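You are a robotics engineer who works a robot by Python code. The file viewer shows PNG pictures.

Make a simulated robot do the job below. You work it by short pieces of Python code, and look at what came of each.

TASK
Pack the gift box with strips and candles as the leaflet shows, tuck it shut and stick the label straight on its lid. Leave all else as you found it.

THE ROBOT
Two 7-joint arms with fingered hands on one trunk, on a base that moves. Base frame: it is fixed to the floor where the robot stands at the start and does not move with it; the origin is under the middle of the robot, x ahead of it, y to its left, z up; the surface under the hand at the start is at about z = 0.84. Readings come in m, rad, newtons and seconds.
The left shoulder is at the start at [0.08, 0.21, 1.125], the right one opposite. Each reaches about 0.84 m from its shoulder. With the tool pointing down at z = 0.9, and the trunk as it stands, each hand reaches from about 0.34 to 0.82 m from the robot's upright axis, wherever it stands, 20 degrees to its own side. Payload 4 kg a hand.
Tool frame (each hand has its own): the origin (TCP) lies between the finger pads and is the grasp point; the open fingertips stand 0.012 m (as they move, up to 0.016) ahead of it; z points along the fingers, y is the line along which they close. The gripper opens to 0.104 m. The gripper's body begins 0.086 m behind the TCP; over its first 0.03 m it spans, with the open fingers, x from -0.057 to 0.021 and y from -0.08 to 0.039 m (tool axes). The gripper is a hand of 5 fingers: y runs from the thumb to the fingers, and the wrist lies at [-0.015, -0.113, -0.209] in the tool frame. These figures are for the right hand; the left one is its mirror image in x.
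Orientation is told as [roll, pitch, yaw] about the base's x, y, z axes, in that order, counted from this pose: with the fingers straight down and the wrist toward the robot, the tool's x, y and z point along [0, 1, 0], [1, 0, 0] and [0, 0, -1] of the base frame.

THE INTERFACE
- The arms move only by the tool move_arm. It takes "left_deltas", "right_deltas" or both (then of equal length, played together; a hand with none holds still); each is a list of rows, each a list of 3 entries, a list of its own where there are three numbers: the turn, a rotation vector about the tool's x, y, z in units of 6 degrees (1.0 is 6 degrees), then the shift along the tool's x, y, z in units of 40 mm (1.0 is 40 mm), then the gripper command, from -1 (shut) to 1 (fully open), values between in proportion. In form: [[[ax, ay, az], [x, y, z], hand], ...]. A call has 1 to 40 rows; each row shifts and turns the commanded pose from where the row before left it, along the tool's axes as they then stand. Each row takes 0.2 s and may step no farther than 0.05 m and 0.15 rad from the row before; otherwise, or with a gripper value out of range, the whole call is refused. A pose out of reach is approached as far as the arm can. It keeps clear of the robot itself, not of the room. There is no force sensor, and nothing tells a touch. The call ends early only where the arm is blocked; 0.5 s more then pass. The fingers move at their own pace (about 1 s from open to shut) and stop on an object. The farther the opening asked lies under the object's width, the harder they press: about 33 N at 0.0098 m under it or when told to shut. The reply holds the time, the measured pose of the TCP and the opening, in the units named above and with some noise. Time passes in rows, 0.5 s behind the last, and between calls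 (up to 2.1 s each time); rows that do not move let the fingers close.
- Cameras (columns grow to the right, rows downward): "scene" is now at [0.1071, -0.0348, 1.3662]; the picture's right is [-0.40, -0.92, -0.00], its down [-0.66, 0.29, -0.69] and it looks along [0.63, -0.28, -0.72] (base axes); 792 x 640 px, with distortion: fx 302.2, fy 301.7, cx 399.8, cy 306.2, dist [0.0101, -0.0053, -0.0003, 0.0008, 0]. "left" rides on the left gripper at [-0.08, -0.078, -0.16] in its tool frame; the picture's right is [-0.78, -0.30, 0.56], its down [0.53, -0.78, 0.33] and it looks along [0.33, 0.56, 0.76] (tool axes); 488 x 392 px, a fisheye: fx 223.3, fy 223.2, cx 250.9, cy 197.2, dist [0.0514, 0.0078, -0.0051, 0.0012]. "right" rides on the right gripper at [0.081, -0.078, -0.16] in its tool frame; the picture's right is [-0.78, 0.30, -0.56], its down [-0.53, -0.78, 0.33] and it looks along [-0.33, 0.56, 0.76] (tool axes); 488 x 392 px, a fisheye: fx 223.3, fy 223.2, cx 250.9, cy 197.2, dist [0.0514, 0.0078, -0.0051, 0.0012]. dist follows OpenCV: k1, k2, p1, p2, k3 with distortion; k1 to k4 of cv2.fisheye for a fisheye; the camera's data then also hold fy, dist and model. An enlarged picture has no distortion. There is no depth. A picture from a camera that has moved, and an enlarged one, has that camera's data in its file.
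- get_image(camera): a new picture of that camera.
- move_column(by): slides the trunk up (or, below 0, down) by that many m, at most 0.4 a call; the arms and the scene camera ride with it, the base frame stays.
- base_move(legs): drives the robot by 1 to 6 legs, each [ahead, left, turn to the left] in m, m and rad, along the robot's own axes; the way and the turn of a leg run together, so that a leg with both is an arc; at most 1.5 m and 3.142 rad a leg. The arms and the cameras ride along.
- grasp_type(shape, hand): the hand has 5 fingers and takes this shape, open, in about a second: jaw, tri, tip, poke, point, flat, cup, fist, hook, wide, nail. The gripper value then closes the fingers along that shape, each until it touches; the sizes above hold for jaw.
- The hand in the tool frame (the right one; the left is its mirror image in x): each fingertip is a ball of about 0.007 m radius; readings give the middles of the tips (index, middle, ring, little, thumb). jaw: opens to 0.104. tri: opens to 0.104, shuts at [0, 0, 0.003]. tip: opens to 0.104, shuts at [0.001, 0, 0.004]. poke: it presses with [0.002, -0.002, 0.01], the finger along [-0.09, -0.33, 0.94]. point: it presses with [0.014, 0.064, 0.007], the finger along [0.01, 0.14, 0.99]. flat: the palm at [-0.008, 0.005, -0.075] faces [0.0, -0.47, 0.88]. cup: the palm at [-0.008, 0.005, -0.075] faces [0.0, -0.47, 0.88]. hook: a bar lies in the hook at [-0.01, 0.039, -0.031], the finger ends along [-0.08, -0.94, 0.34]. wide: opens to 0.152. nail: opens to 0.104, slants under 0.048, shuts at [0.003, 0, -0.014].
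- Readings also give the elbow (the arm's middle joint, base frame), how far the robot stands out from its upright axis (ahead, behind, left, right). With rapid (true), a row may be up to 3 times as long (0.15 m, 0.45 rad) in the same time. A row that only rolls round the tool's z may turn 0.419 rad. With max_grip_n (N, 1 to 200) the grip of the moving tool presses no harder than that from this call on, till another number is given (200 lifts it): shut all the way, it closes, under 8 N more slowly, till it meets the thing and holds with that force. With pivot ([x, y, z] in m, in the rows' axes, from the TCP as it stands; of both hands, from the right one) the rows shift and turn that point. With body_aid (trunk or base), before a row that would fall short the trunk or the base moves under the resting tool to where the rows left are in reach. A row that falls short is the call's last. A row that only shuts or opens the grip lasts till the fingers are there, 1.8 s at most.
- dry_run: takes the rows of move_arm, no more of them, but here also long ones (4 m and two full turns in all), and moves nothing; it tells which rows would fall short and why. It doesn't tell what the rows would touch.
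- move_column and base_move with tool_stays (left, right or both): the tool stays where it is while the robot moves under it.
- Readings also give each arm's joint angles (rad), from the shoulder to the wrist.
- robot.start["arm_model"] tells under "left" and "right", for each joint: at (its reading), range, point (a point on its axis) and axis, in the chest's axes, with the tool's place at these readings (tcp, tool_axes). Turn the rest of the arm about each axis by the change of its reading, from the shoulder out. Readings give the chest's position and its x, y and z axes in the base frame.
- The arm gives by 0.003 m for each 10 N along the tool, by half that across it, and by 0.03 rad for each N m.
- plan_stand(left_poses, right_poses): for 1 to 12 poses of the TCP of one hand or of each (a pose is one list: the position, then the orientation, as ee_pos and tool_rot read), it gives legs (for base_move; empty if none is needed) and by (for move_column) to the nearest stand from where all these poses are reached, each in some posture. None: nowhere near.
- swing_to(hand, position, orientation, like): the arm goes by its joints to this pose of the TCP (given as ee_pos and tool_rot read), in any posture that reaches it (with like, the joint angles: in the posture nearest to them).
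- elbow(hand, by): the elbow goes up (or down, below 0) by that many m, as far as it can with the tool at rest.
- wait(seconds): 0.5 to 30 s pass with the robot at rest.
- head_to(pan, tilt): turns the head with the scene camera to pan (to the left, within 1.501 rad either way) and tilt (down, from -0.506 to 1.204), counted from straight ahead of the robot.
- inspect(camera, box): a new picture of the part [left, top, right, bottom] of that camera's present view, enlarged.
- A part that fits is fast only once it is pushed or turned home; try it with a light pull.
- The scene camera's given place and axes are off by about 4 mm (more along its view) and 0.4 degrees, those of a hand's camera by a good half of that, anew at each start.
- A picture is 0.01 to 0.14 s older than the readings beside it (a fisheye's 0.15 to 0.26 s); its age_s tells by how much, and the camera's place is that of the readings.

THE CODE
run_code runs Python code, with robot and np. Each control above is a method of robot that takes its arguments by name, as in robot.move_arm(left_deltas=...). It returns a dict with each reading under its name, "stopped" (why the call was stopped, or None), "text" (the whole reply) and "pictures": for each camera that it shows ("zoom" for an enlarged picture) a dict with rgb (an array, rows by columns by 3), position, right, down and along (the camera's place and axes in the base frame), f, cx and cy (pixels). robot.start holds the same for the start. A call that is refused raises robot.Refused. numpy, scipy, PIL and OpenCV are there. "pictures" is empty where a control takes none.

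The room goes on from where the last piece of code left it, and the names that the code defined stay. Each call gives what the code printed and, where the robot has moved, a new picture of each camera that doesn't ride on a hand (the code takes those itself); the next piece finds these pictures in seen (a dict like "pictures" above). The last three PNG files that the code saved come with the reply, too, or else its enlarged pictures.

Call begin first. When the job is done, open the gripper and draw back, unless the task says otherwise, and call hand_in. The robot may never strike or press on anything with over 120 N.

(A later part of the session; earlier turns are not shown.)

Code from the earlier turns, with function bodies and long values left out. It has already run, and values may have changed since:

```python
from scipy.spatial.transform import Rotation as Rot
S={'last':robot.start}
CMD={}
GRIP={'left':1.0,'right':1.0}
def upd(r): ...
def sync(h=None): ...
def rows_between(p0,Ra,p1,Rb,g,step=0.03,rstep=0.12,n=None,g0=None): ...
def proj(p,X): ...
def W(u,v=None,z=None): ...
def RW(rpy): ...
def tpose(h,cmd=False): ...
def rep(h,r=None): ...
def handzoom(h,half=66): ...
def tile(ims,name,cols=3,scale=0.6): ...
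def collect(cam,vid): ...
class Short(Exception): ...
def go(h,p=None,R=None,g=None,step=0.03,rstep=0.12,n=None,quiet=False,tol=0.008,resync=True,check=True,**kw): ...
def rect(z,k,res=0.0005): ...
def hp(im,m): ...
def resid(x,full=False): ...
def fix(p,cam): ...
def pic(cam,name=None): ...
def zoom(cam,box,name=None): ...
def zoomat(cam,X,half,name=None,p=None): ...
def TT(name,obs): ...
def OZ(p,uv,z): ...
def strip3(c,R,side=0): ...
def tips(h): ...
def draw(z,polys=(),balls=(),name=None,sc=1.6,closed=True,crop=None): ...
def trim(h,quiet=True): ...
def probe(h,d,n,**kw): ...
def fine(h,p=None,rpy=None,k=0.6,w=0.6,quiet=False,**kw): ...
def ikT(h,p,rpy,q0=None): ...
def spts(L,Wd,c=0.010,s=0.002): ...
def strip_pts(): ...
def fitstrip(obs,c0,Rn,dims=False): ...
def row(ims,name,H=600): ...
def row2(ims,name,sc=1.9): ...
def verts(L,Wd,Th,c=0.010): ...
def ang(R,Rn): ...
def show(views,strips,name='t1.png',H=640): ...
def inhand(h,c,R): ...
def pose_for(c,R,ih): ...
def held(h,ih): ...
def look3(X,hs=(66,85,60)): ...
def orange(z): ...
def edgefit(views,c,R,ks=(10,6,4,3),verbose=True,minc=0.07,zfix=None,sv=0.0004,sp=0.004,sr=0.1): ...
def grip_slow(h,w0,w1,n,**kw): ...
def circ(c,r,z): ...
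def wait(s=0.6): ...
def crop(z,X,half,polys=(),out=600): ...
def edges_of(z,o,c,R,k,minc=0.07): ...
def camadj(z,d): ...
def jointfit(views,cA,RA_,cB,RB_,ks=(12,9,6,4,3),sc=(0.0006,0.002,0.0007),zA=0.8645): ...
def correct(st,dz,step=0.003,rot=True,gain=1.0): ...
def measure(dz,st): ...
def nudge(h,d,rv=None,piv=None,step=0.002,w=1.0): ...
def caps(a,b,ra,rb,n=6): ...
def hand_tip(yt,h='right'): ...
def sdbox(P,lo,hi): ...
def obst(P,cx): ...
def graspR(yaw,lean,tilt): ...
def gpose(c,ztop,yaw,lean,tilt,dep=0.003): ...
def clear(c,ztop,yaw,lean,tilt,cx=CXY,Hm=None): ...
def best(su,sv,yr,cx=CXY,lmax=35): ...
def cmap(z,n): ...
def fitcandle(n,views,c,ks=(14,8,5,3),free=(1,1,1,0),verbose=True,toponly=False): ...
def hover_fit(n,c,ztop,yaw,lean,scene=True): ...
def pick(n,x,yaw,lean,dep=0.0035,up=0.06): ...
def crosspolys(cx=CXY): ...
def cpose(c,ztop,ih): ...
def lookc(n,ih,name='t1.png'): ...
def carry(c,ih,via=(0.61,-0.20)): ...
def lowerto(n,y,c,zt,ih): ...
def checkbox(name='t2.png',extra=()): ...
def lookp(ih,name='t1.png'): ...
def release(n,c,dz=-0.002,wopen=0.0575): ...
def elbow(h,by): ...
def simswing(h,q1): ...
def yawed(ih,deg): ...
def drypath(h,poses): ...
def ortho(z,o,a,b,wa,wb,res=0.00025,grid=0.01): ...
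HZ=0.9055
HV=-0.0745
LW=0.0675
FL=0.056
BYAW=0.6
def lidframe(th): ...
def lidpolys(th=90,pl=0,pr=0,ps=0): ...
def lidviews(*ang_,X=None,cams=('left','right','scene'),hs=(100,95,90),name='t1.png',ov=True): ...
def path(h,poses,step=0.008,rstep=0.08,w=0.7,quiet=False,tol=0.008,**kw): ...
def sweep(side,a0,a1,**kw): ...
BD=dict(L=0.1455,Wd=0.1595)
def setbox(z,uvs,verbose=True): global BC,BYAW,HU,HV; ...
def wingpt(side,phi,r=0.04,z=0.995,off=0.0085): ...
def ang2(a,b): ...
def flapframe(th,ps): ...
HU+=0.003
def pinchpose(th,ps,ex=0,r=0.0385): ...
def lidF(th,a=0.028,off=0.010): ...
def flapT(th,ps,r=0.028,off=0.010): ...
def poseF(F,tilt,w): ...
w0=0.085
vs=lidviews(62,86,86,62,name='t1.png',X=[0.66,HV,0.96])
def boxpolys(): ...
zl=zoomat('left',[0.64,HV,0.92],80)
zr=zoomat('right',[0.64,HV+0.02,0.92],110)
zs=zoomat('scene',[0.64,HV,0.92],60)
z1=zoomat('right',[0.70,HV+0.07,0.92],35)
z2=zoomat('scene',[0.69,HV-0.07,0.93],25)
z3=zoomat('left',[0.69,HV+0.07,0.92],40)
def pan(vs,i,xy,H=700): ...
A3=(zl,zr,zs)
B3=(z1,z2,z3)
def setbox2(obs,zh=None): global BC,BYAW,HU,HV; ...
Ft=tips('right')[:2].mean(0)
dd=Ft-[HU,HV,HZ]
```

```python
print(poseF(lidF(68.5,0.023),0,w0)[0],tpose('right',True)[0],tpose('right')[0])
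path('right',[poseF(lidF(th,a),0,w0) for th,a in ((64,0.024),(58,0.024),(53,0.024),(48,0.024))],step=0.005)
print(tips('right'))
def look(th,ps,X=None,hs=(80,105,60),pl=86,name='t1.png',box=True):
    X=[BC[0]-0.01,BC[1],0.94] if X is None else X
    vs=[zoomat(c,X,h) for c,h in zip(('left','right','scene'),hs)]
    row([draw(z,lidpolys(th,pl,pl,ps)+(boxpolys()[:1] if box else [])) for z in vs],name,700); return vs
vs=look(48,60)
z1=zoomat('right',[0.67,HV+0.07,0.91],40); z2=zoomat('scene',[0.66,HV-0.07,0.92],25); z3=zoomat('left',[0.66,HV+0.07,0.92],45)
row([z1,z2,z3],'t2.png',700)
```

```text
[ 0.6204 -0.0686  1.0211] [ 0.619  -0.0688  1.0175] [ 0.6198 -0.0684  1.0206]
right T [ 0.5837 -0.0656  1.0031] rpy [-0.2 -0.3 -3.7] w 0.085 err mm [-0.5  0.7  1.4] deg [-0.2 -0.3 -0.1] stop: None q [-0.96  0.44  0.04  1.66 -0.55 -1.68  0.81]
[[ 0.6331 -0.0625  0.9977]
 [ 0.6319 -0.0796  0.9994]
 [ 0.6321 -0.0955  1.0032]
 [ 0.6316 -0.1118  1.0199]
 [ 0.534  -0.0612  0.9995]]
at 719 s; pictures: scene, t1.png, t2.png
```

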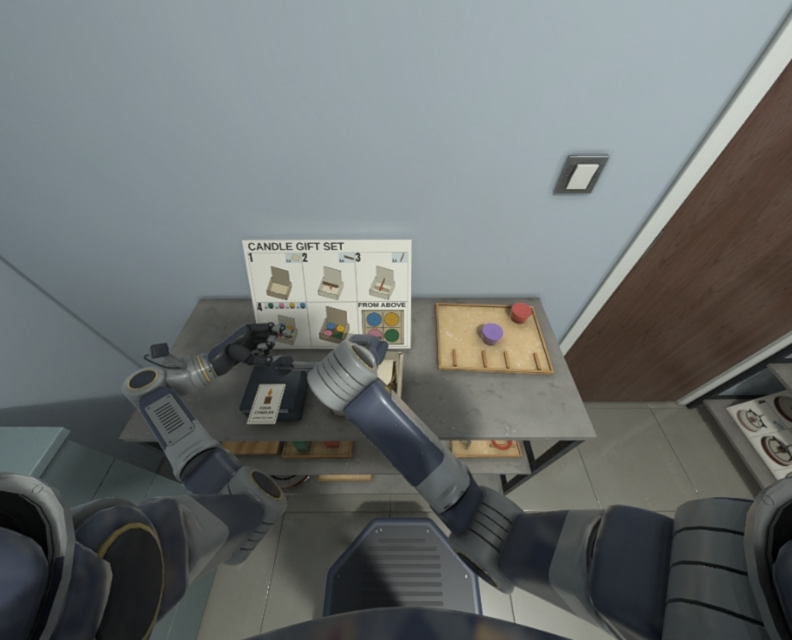

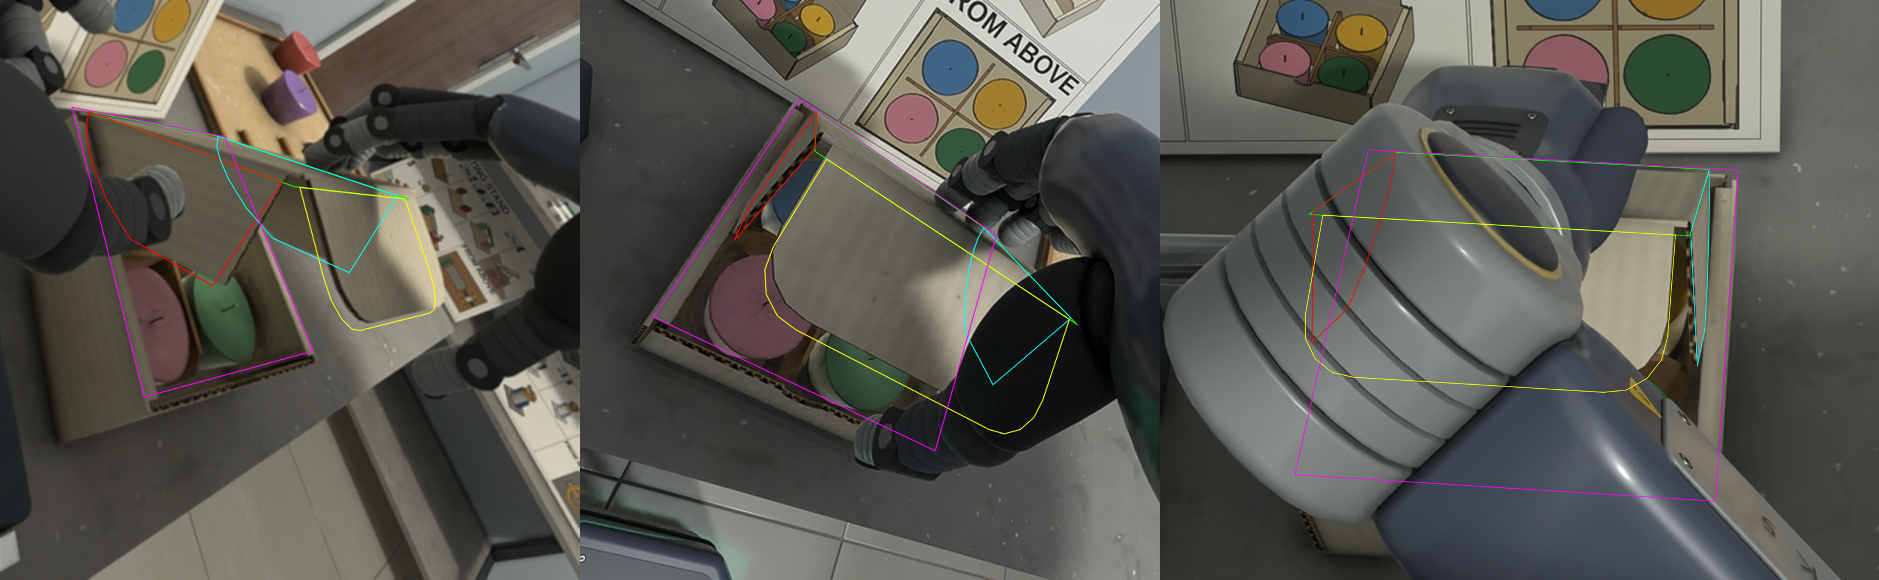

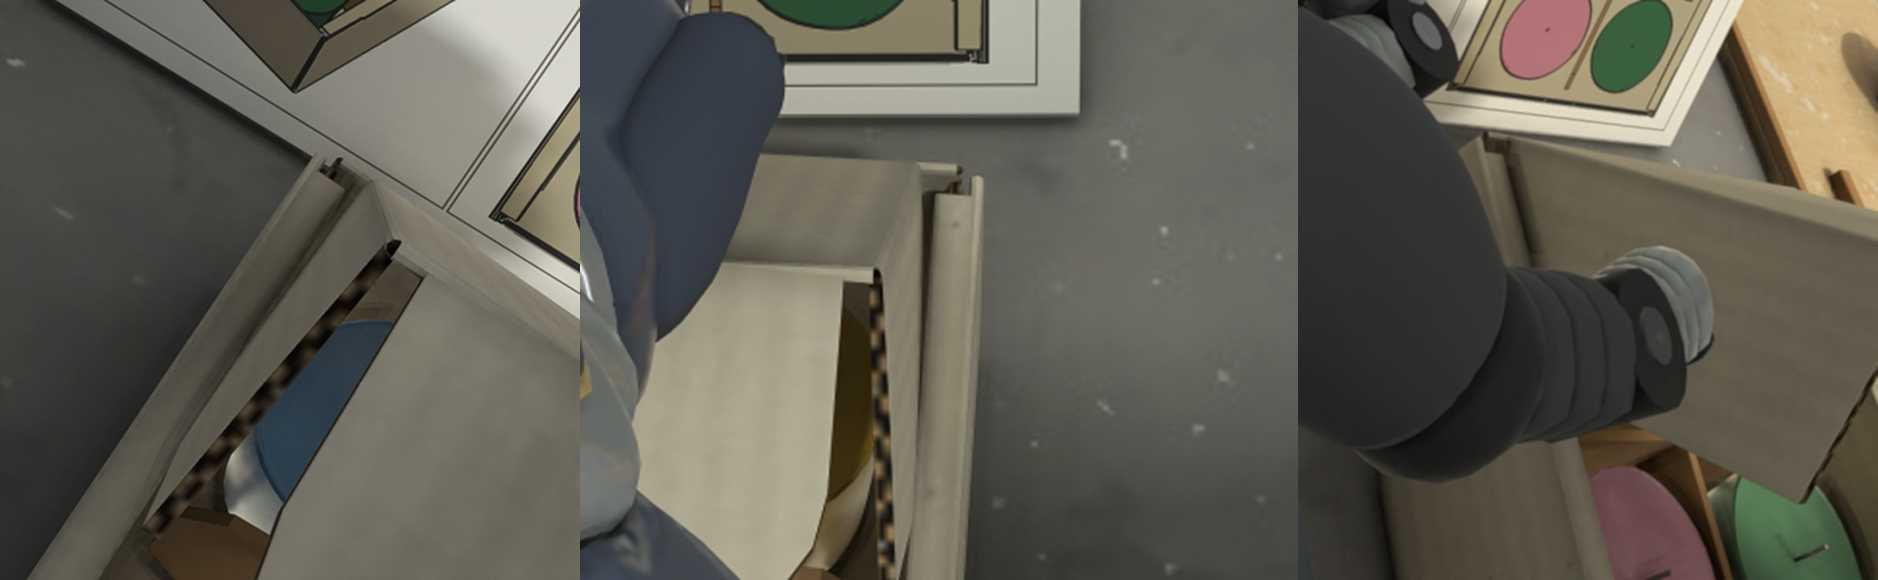

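```python
B3=(z1,z2,z3)
setbox2([('FL',pan(vs,1,(643,323))),('BL',pan(B3,0,(319,153))),('BR',pan(B3,1,(982,178))),('FL',pan(vs,0,(152,412))),('FR',pan(vs,0,(315,361)))])
Ft=tips('right')[:2].mean(0); dd=Ft-[HU,HV,HZ]; print(np.hypot(dd[0],dd[2]),np.degrees(np.arctan2(dd[2],-dd[0])))
path('right',[poseF(lidF(th,a),0,w0) for th,a in ((46,0.026),(41,0.027),(37,0.028))],step=0.005)
print(tips('right'))
vs=look(38,60)
z1=zoomat('right',[0.65,HV+0.07,0.91],45); z2=zoomat('scene',[0.66,HV-0.07,0.92],25); z3=zoomat('left',[0.58,HV,0.93],45)
row([z1,z2,z3],'t2.png',700)
```

```text
box centre [ 0.626  -0.0685] yaw -3.6 hinge 0.6981 -0.0731 res [[-0.9, -1.5], [-1.3, -0.8], [0.5, 0.0], [1.5, 3.3], [0.2, -1.0]]
0.11381048168696736 54.84581260478819
right T [ 0.5669 -0.0629  0.9863] rpy [-0.2 -0.3 -3.8] w 0.0841 err mm [0.7 1.8 2. ] deg [-0.2 -0.3 -0.2] stop: None q [-0.99  0.38  0.03  1.67 -0.56 -1.66  0.87]
[[ 0.6171 -0.0587  0.9822]
 [ 0.6157 -0.077   0.9825]
 [ 0.6152 -0.0929  0.9865]
 [ 0.6147 -0.1091  1.0031]
 [ 0.5172 -0.0583  0.9827]]
at 721 s; pictures: scene, t1.png, t2.png
```

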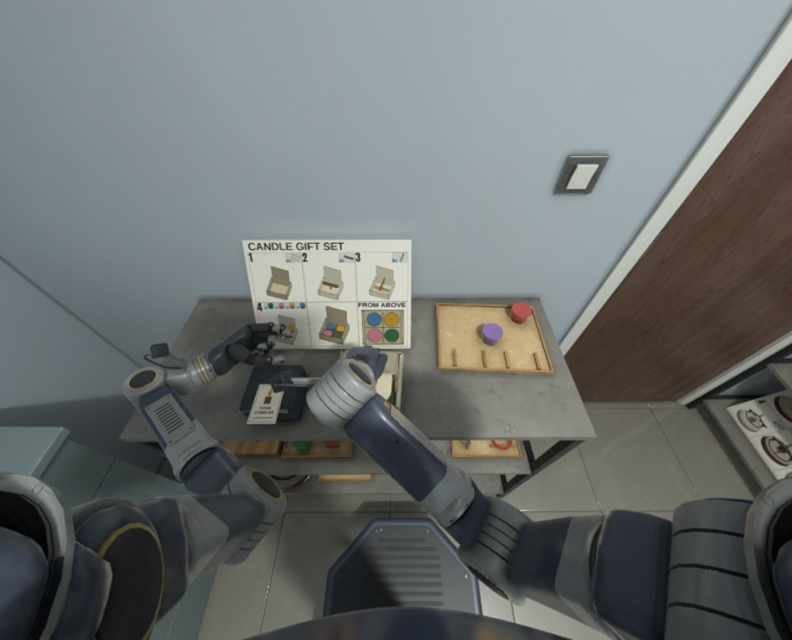

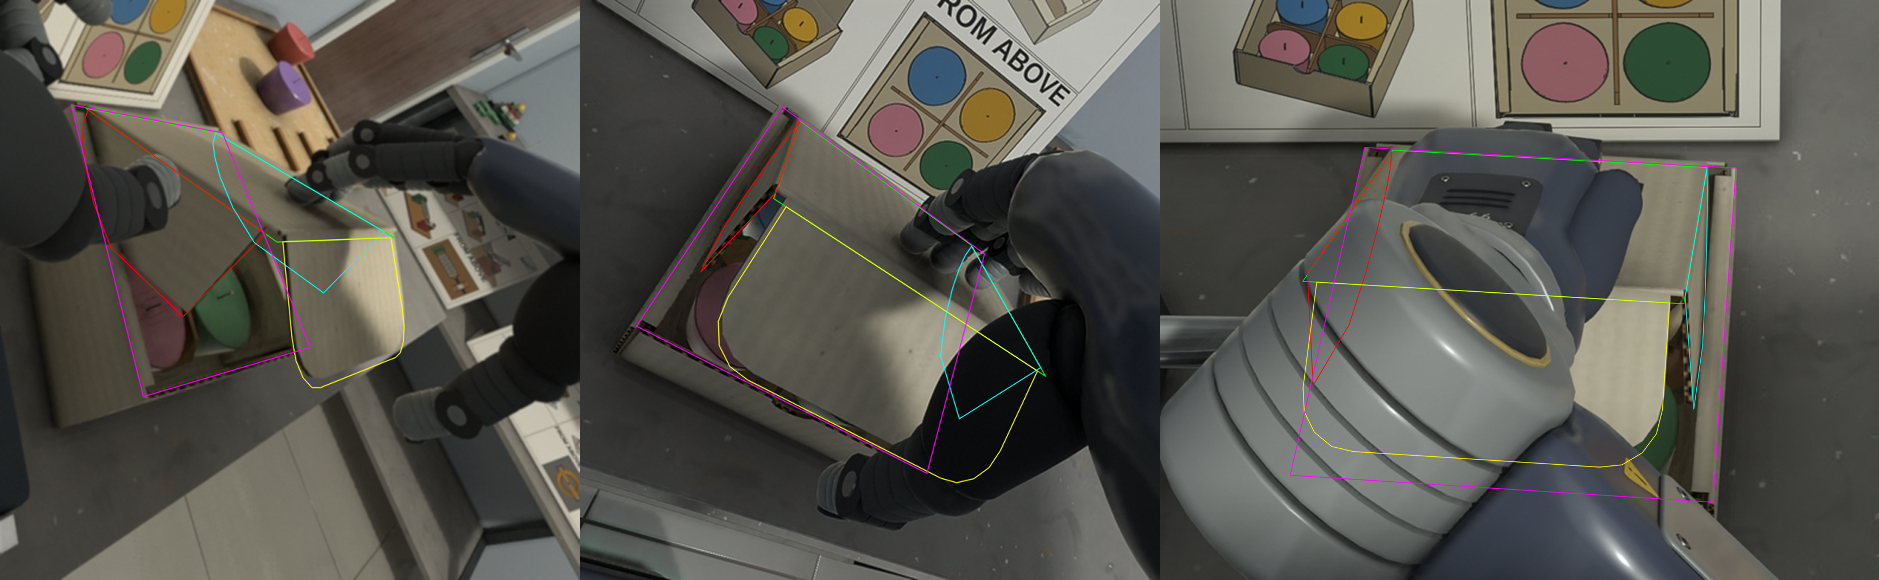

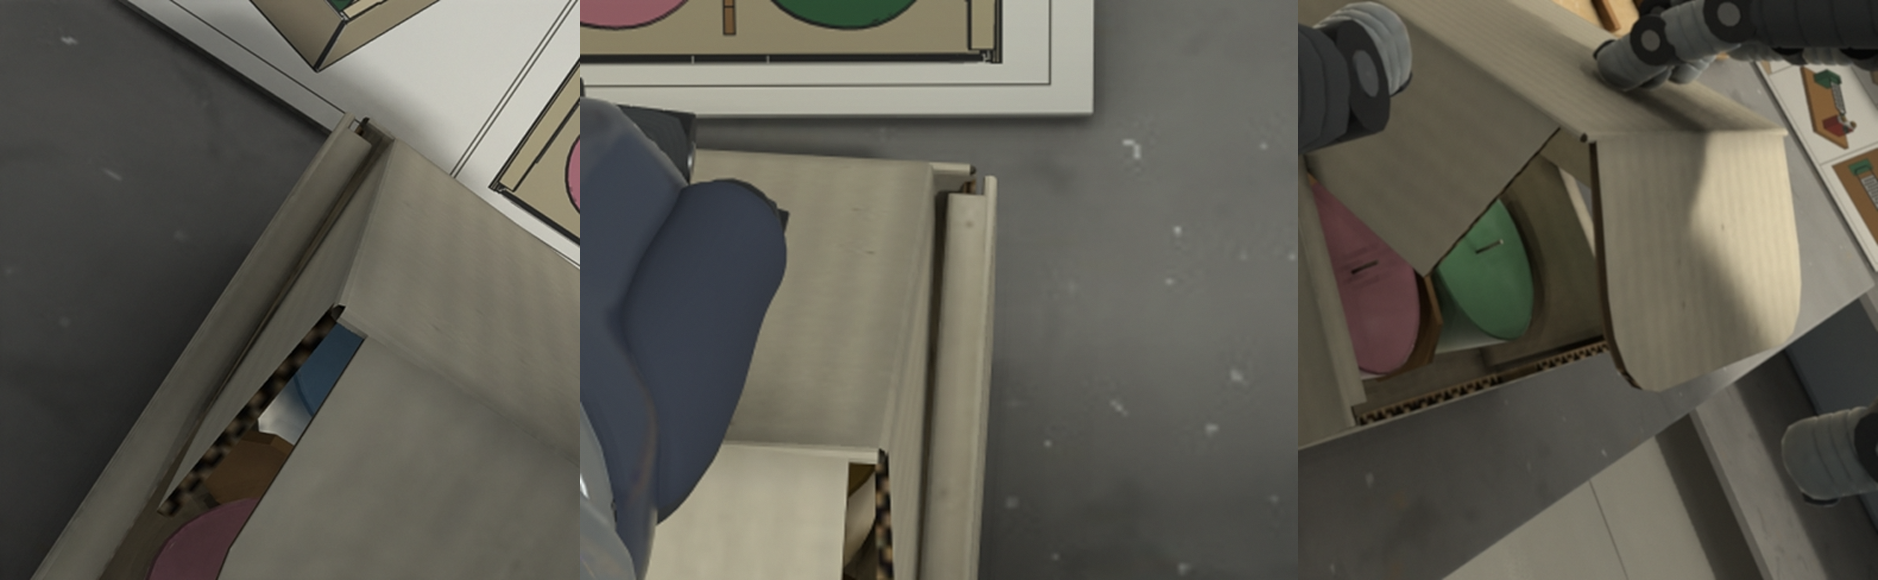

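```python
def corner(th,ps,a=0.028,r=0.034,offF=0.010,offT=0.010):
    F=lidF(th,a,offF); Tm=flapT(th,ps,r,offT); D=F-Tm
    tilt=-np.degrees(np.arctan2(D[2],np.hypot(D[0],D[1]))); w=np.linalg.norm(D)-0.014
    return F,Tm,tilt,w
for s in [(38,50),(38,60),(37,72),(35,84),(33,95),(30,106),(24,106),(19,106)]:
    F,Tm,tl,w=corner(*s); print(s,np.round(F,4),np.round(Tm,4),round(tl,1),round(w,4))
def pathg(h,items,step=0.003,rstep=0.04,w=0.7,**kw):
    """items: (p,R,w) ; the opening changes in the first row of each leg"""
    p0,Ra=CMD[h]; rows=[]
    for p,R,wd in items:
        GRIP[h]=2*wd/0.104-1; rows+=rows_between(p0,Ra,W(p),RW(R),GRIP[h],step,rstep); p0,Ra=W(p),RW(R)
    assert len(rows)<=40,len(rows)
    t=robot.dry_run(**{h+'_deltas':rows})['text']
    if not t.startswith('every row is in reach'): raise Short('dry run: '+t)
    r=upd(robot.move_arm(**{h+'_deltas':rows},**kw)); CMD[h]=(p0,Ra)
    if r['stopped']: rep(h); sync(h); raise Short(str(r['stopped']))
    wait(w); rep(h)
F=lidF(37,0.028)
items=[poseF(F,tl,w)+(w,) for tl,w in zip(np.linspace(2,12,8),np.linspace(0.081,0.053,8))]
pathg('right',items,step=0.004,rstep=0.05)
print(tips('right'))
vs=look(38,60)
```

```text
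(38, 50) [ 0.6169 -0.0679  0.9817] [ 0.5535 -0.0639  0.9938] 10.8 0.0507
(38, 60) [ 0.6169 -0.0679  0.9817] [ 0.5535 -0.0639  0.9876] 5.3 0.0498
(37, 72) [ 0.6156 -0.0678  0.9803] [ 0.5537 -0.0639  0.9778] -2.3 0.048
(35, 84) [ 0.613  -0.0677  0.9774] [ 0.5546 -0.064   0.9661] -10.9 0.0456
(33, 95) [ 0.6106 -0.0675  0.9743] [ 0.557  -0.0641  0.9559] -19.0 0.0428
(30, 106) [ 0.6071 -0.0673  0.9697] [ 0.56   -0.0643  0.9444] -28.1 0.0395
(24, 106) [ 0.6009 -0.0669  0.9598] [ 0.5567 -0.0641  0.9298] -34.1 0.0395
(19, 106) [ 0.5966 -0.0666  0.9511] [ 0.5551 -0.064   0.9173] -39.1 0.0395
right T [ 0.585  -0.0645  0.9934] rpy [-0.2 11.9 -3.8] w 0.0532 err mm [1.3 1.3 2.2] deg [-0.2 -0.1 -0.1] stop: None q [-0.93  0.54  0.14  1.56 -0.42 -1.77  0.72]
[[ 0.6166 -0.0607  0.9821]
 [ 0.6163 -0.0777  0.9823]
 [ 0.6164 -0.0942  0.987 ]
 [ 0.6194 -0.1099  0.9976]
 [ 0.5515 -0.0629  0.9975]]
at 724 s; pictures: scene, t1.png
```

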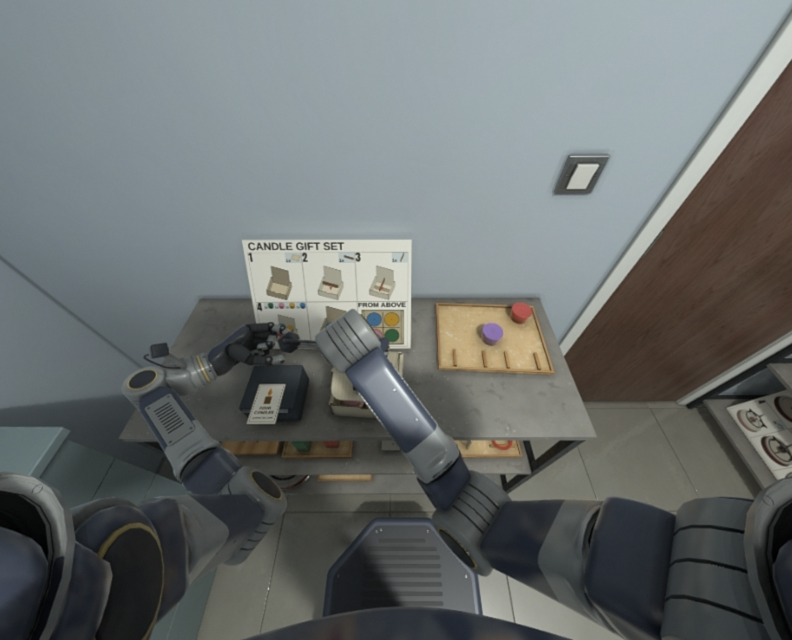

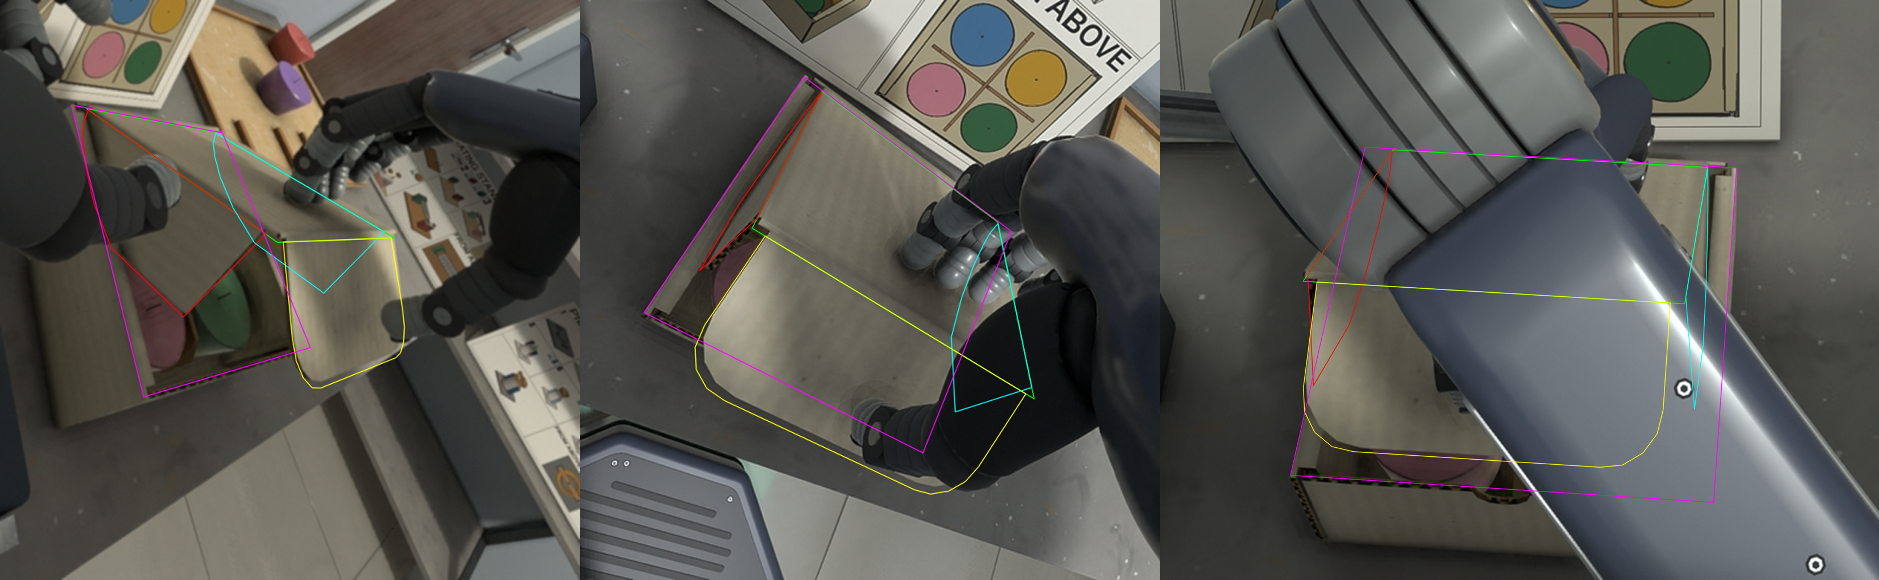

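```python
def cpose(th,ps,w,**k):
    F,Tm,tl,ww=corner(th,ps,**k); tl-=1.5
    R=graspR(BYAW,0,tl); return (F+Tm)/2-R@[0,0,0.004],R,w
pathg('right',[cpose(37.5,60,0.0495),cpose(37,72,0.0495),cpose(36,80,0.046),cpose(35,88,0.0425)],step=0.002,rstep=0.03)
print(tips('right'),corner(35,88)[:2])
vs=look(35,88)
```

```text
right T [ 0.5827 -0.0644  0.9763] rpy [  0.2 -14.3  -3.6] w 0.0404 err mm [-0.8  1.4  1.7] deg [0.2 0.2 0.1] stop: None q [-1.03  0.26 -0.02  1.66 -0.78 -1.46  1.01]
[[ 0.6101 -0.0601  0.9796]
 [ 0.6095 -0.0771  0.98  ]
 [ 0.6059 -0.0941  0.9825]
 [ 0.6049 -0.1085  0.9951]
 [ 0.5611 -0.0619  0.969 ]] (array([ 0.613 , -0.0677,  0.9774]), array([ 0.556 , -0.0641,  0.9641]))
at 729 s; pictures: scene, t1.png
```

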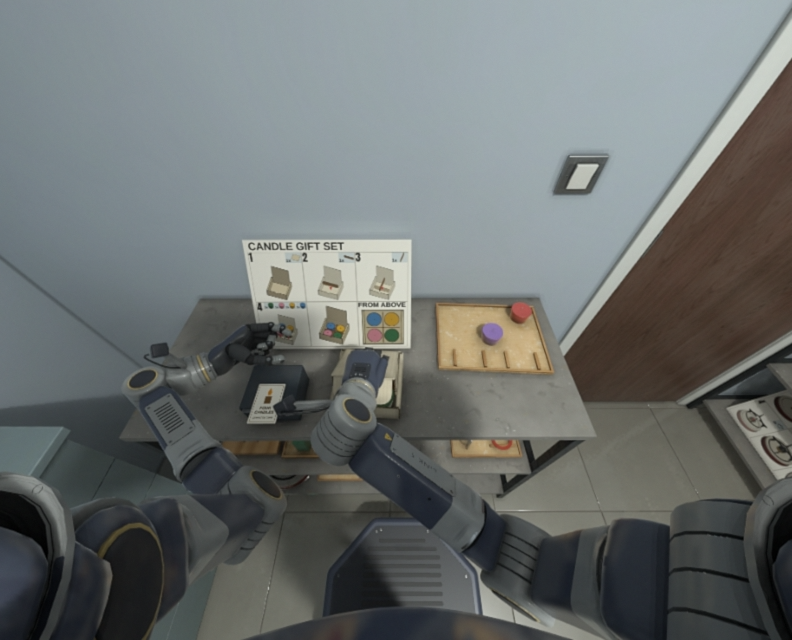

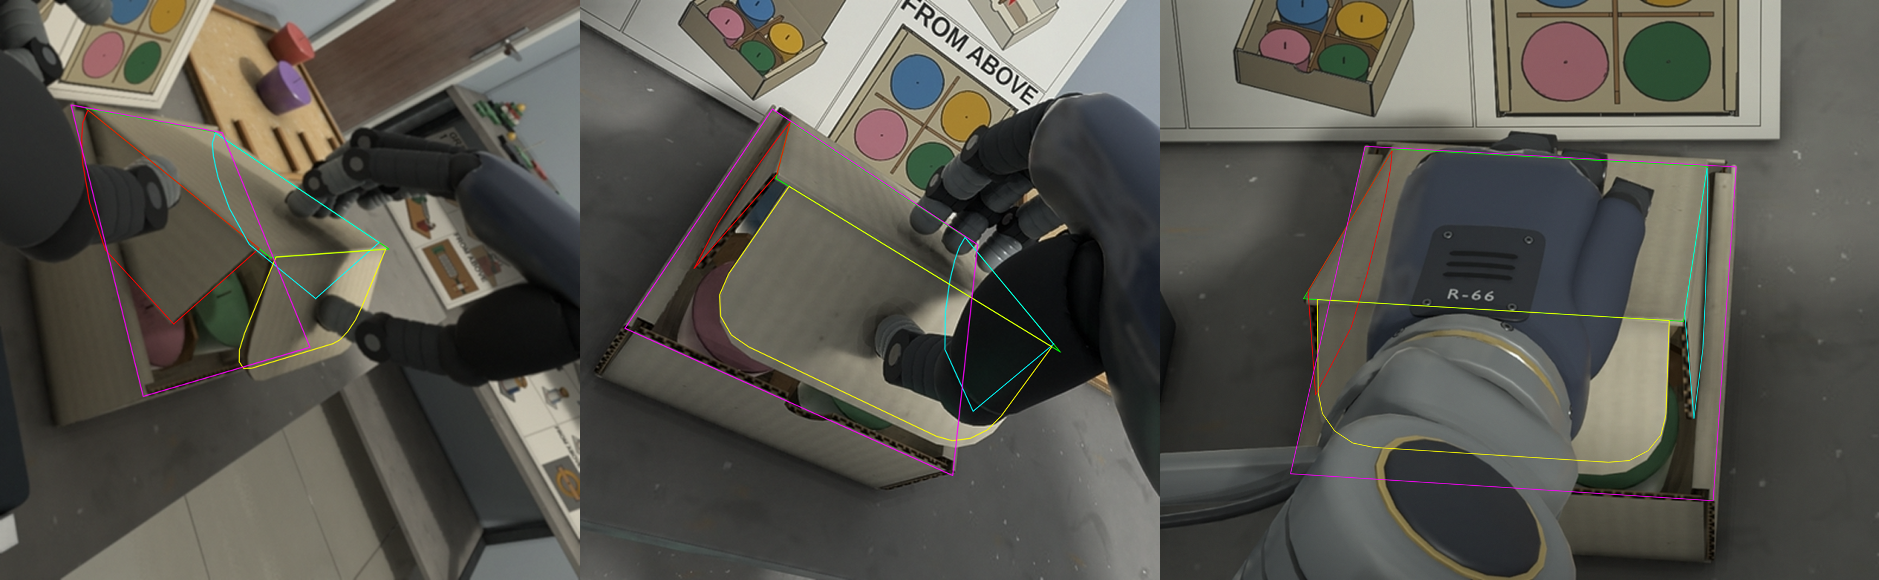

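```python
pathg('right',[cpose(34,96,0.0425),cpose(32,106,0.0425)],step=0.002,rstep=0.03)
print(tips('right'),corner(32,106)[:2])
vs=look(32,104)
z1=zoomat('right',[0.56,HV+0.04,0.925],55); z3=zoomat('left',[0.57,HV+0.03,0.93],40)
row([z1,z3],'t2.png',800)
```

```text
right T [ 0.5823 -0.0652  0.9669] rpy [  0.1 -27.5  -3.7] w 0.0403 err mm [-1.3  0.6  2.3] deg [ 0.1  0.1 -0. ] stop: None q [-1.07  0.17 -0.09  1.59 -1.04 -1.35  1.25]
[[ 0.6082 -0.0608  0.9763]
 [ 0.6075 -0.0778  0.9768]
 [ 0.6034 -0.0948  0.9787]
 [ 0.5994 -0.109   0.991 ]
 [ 0.5629 -0.0628  0.9549]] (array([ 0.6094, -0.0674,  0.9728]), array([ 0.5615, -0.0644,  0.9492]))
at 732 s; pictures: scene, t1.png, t2.png
```

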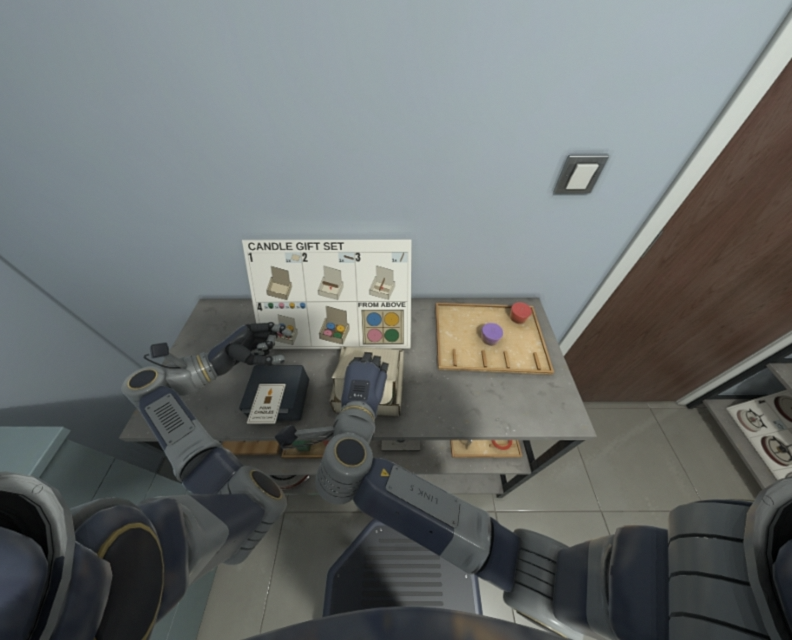

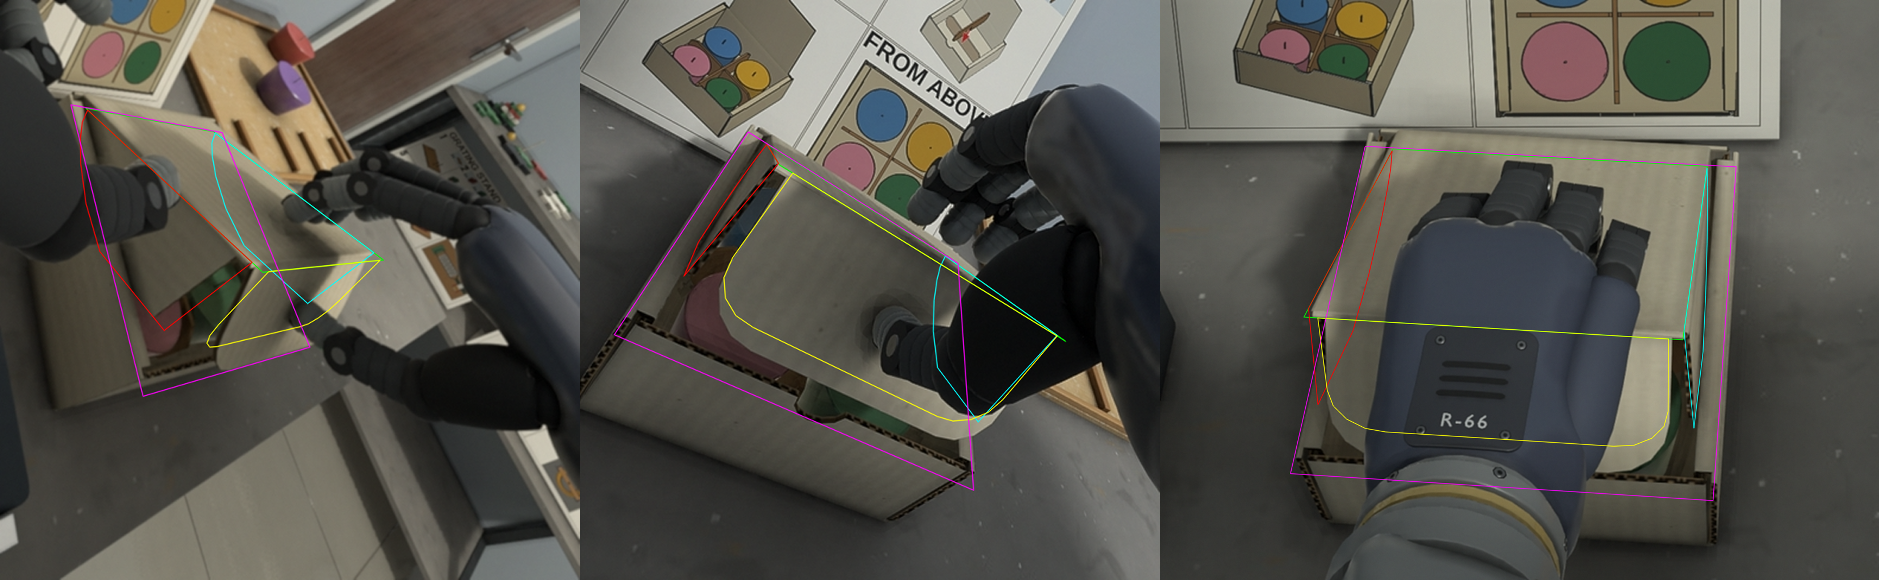

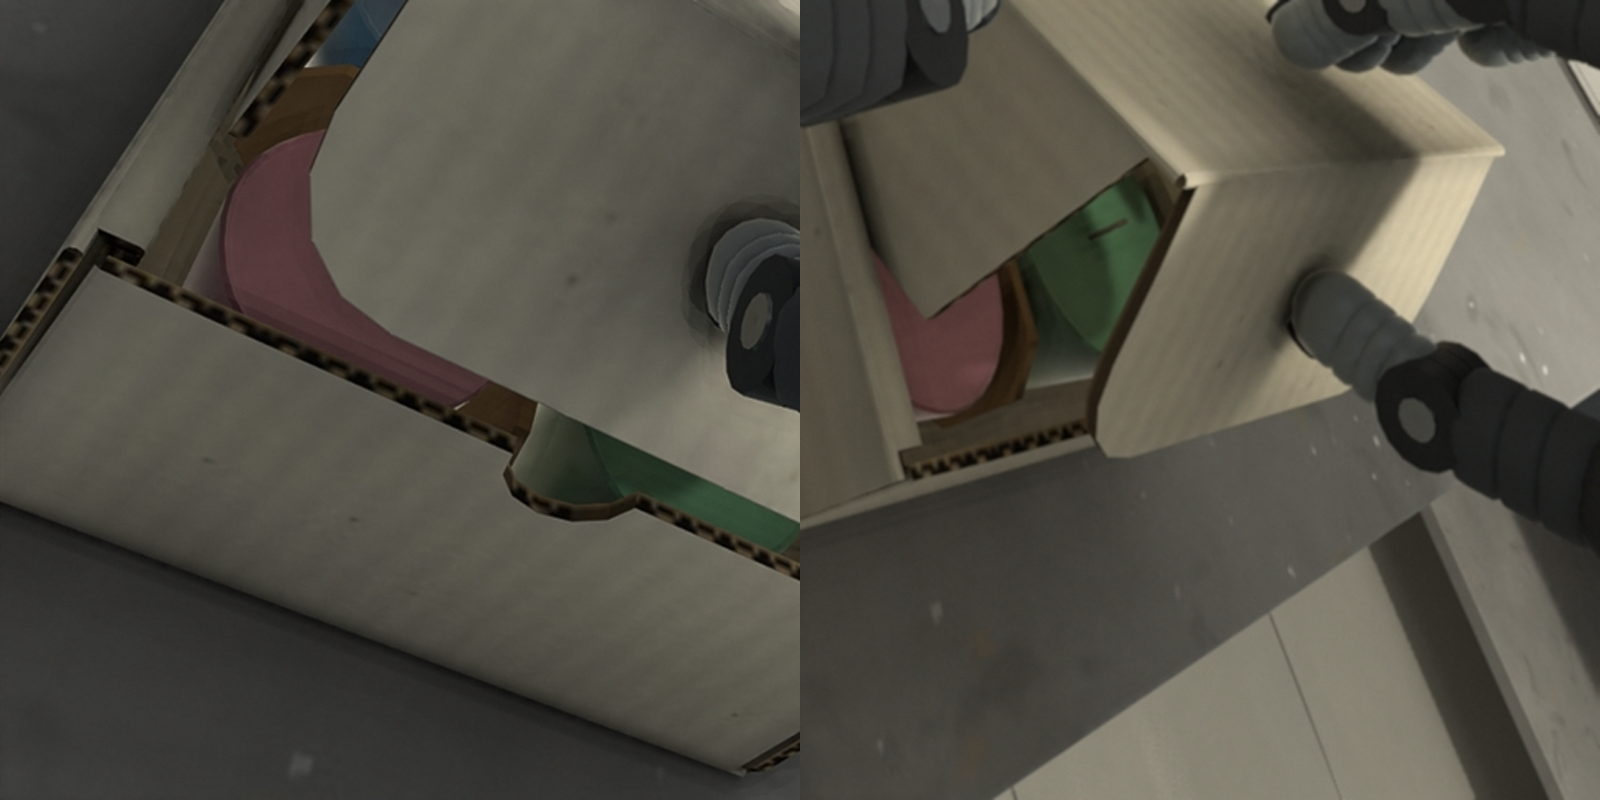

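```python
B2=(z1,z3)
setbox2([('FL',pan(B2,0,(62,252),800)),('FL',pan(vs,2,(1297,454))),('FR',pan(vs,2,(1716,483))),('BR',pan(vs,2,(1738,153))),('BL',pan(vs,2,(1368,133)))])
from scipy.optimize import least_squares
def fitlid(obs,x0=(30,90)):
    """obs: (kind,(view,uv)); kinds: cL cR crease ends (outer), tL tR ends of straight tip edge (outer face)"""
    def pts(x):
        c,d,m,v=flapframe(*x); o,s,_,n=lidframe(x[0])
        return dict(cL=c+LW*v-0.0015*n,cR=c-LW*v-0.0015*n,tL=c+FL*d+0.0425*v-0.003*m,tR=c+FL*d-0.0425*v-0.003*m)
    f=lambda x: np.concatenate([(proj(z,W(pts(x)[k]))[0]-uv)/z['f']*np.dot(W(pts(x)[k])-z['position'],z['along'])*1000 for k,(z,uv) in obs])
    r=least_squares(f,x0); print('th,ps',np.round(r.x,1),'res mm',np.round(r.fun,1))
    c,d,m,v=flapframe(*r.x); o,s,_,n=lidframe(r.x[0]); tp=tips('right')
    print('fingers a,off',[(round((c-t)@s,4),round(-(t-c)@n,4)) for t in tp[:3]],'thumb r,off',round((tp[4]-c)@d,4),round(-(tp[4]-c)@m,4))
    tip=c+FL*d-0.003*m; print('tip outer: from wall %.4f above %.4f radius %.4f'%(0.141-np.hypot(*(tip-o)[:2]),tip[2]-HZ,np.linalg.norm(tip-o)))
    return r.x
x=fitlid([('cL',pan(B2,1,(1183,181),800)),('cR',pan(B2,1,(1503,152),800)),('cL',pan(vs,2,(1312,316))),('cR',pan(vs,2,(1683,334))),('tL',pan(B2,0,(392,332),800)),('tL',pan(B2,1,(1140,456),800))])
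row([draw(z,lidpolys(x[0],86,86,x[1])+boxpolys()[:1]) for z in B2],'t2.png',800)
```

```text
box centre [ 0.6327 -0.0694] yaw -3.6 hinge 0.7047 -0.074 res [[0.3, -0.8], [-0.7, 0.6], [0.1, 0.4], [0.0, 0.2], [0.2, -0.3]]
th,ps [29.5 87.4] res mm [ 0.9 -0.3  1.4  0.1 -1.  -1.8  0.6 -0.2 -1.4  0.4 -1.6  1.4]
fingers a,off [(np.float64(0.0196), np.float64(0.0138)), (np.float64(0.0196), np.float64(0.0145)), (np.float64(0.0161), np.float64(0.0147))] thumb r,off 0.0273 0.0079
tip outer: from wall -0.0123 above 0.0225 radius 0.1550
at 732 s; pictures: t2.png
```

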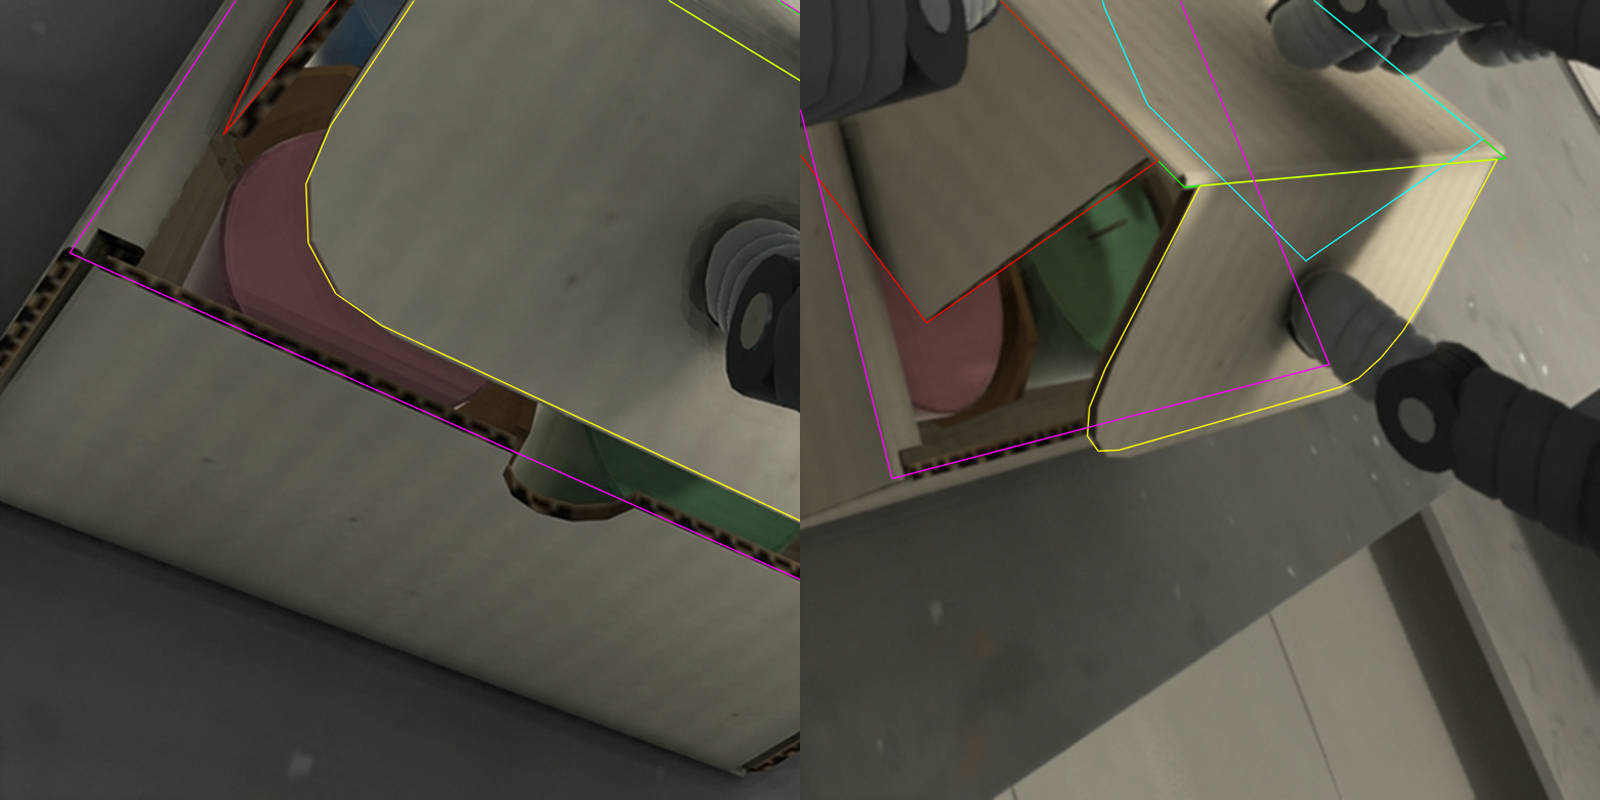

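```python
print(S['last']['right_fingertips'])
tp=tips('right'); vax=lidframe(0)[2]
nudge('right',[0,0,0],rv=vax*12,piv=tp[4],step=0.002)
tp=tips('right'); c,d,m,v=flapframe(29.5,87.4); o,s,_,n=lidframe(29.5)
print([(round((c-t)@s,4),round(-(t-c)@n,4)) for t in tp[:3]],round((tp[4]-c)@d,4),round(-(tp[4]-c)@m,4))
print(S['last']['right_fingertips'])
for s_ in [(29.5,87.4),(29.5,97),(29.5,106)]:
    F,Tm,tl,w=corner(*s_,a=0.028,r=0.0273,offF=0.008,offT=0.008); print(s_,np.round((F+Tm)/2,4),round(tl,1),round(w+0.014,4))
vs=look(29.5,87.4)
```

```text
[[0.006, 0.027, 0.0035], [-0.011, 0.0276, 0.0032], [-0.0282, 0.0258, 0.0001], [-0.0426, 0.0288, -0.0122], [0.0011, -0.0228, 0.0017]]
right T [ 0.5853 -0.0644  0.9625] rpy [ -0.2 -15.4  -3.6] w 0.0396 err mm [0.1 1.5 2.5] deg [-0.2  0.3 -0. ] stop: None q [-1.02  0.25 -0.03  1.62 -0.8  -1.42  1.06]
[(np.float64(0.0283), np.float64(0.0072)), (np.float64(0.0285), np.float64(0.0078)), (np.float64(0.025), np.float64(0.0088))] 0.0275 0.0064
[[0.006, 0.027, 0.0035], [-0.011, 0.0276, 0.0032], [-0.0282, 0.0258, 0.0001], [-0.0426, 0.0288, -0.0122], [0.0, -0.0227, 0.0025]]
(29.5, 87.4) [ 0.5875 -0.0665  0.9611] -13.7 0.051
(29.5, 97) [ 0.5892 -0.0667  0.9595] -18.4 0.0486
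(29.5, 106) [ 0.591  -0.0668  0.9582] -22.8 0.0461
at 735 s; pictures: scene, t1.png
```

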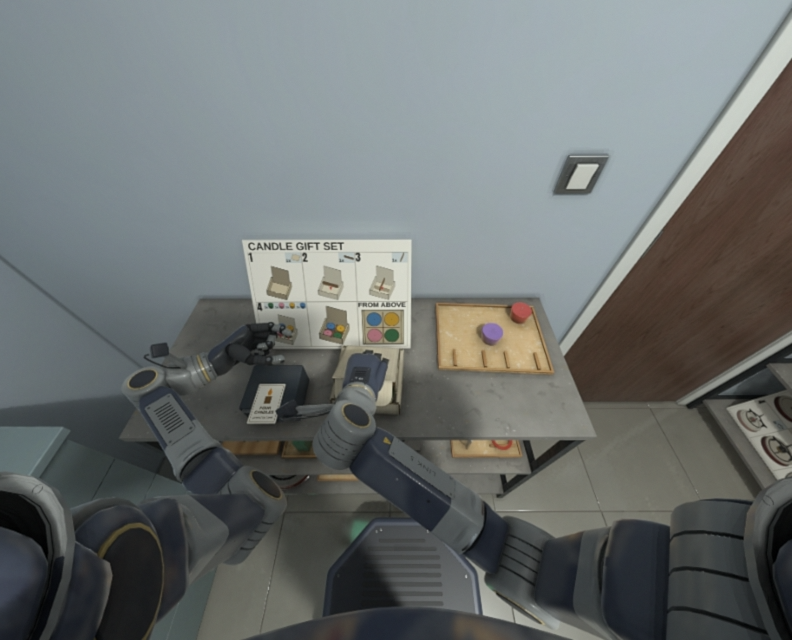

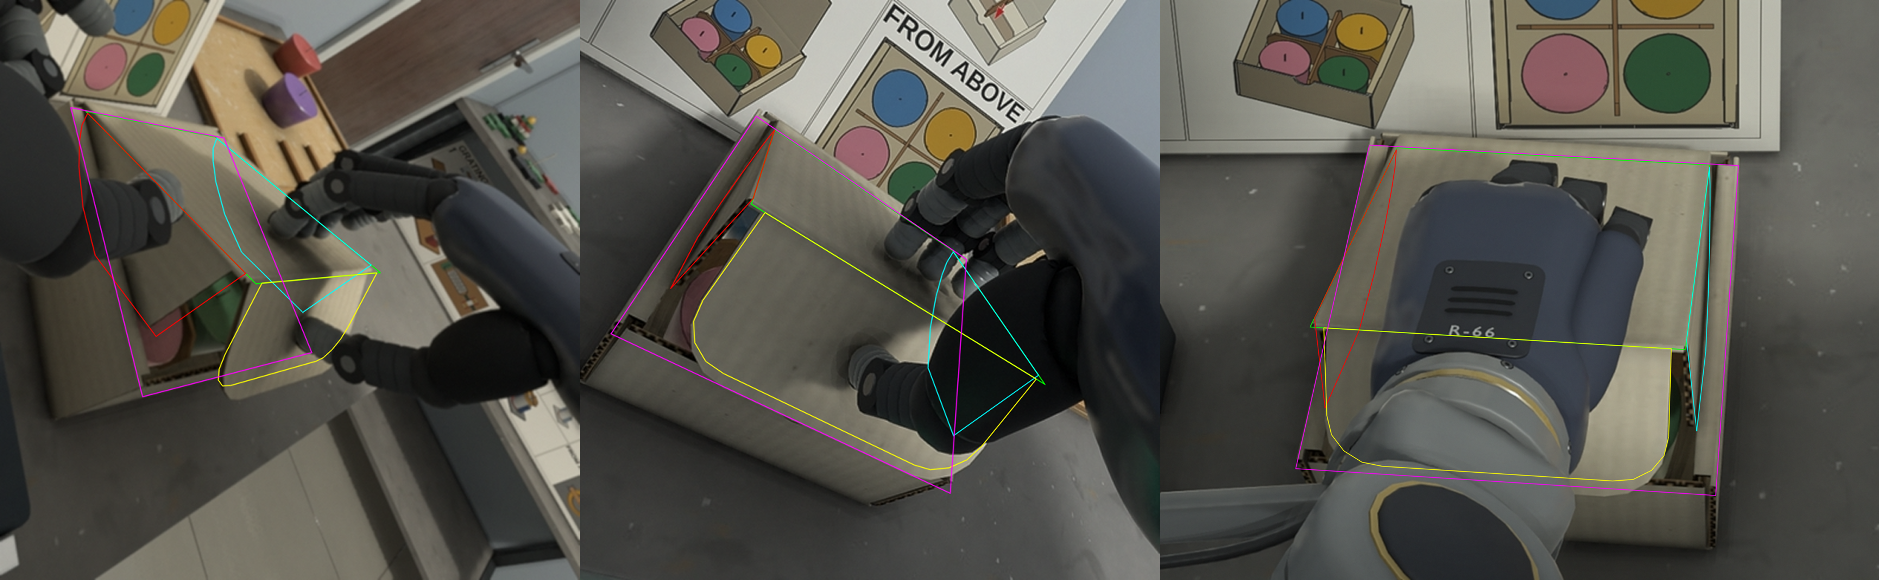

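```python
p,R=tpose('right',True)
def rolled(p,R,deg,d):
    dR=Rot.from_rotvec(np.radians(deg)*lidframe(0)[2]).as_matrix(); return p+np.array(d),dR@R
pathg('right',[rolled(p,R,-3,[0.001,0,-0.002])+(0.039,),rolled(p,R,-7,[0.0025,0,-0.004])+(0.0355,)],step=0.0008,rstep=0.02)
print(S['last']['right_fingertips'],tips('right'))
vs=look(28,95)
z1=zoomat('right',[0.565,HV+0.04,0.925],55); z3=zoomat('left',[0.575,HV+0.03,0.93],40)
row([z1,z3],'t2.png',800)
```

```text
right T [ 0.5879 -0.0648  0.9598] rpy [  0.  -22.5  -3.6] w 0.0321 err mm [0.2 1.1 3.8] deg [0.  0.1 0. ] stop: None q [-1.04  0.19 -0.07  1.59 -0.94 -1.35  1.18]
[[0.0061, 0.024, 0.0035], [-0.0113, 0.0229, 0.0035], [-0.0277, 0.0229, 0.0], [-0.0432, 0.0243, -0.0118], [0.0008, -0.0193, 0.002]] [[ 0.6117 -0.0602  0.9658]
 [ 0.6096 -0.0775  0.9653]
 [ 0.6072 -0.0938  0.9686]
 [ 0.6031 -0.109   0.98  ]
 [ 0.5709 -0.0629  0.9506]]
at 738 s; pictures: scene, t1.png, t2.png
```

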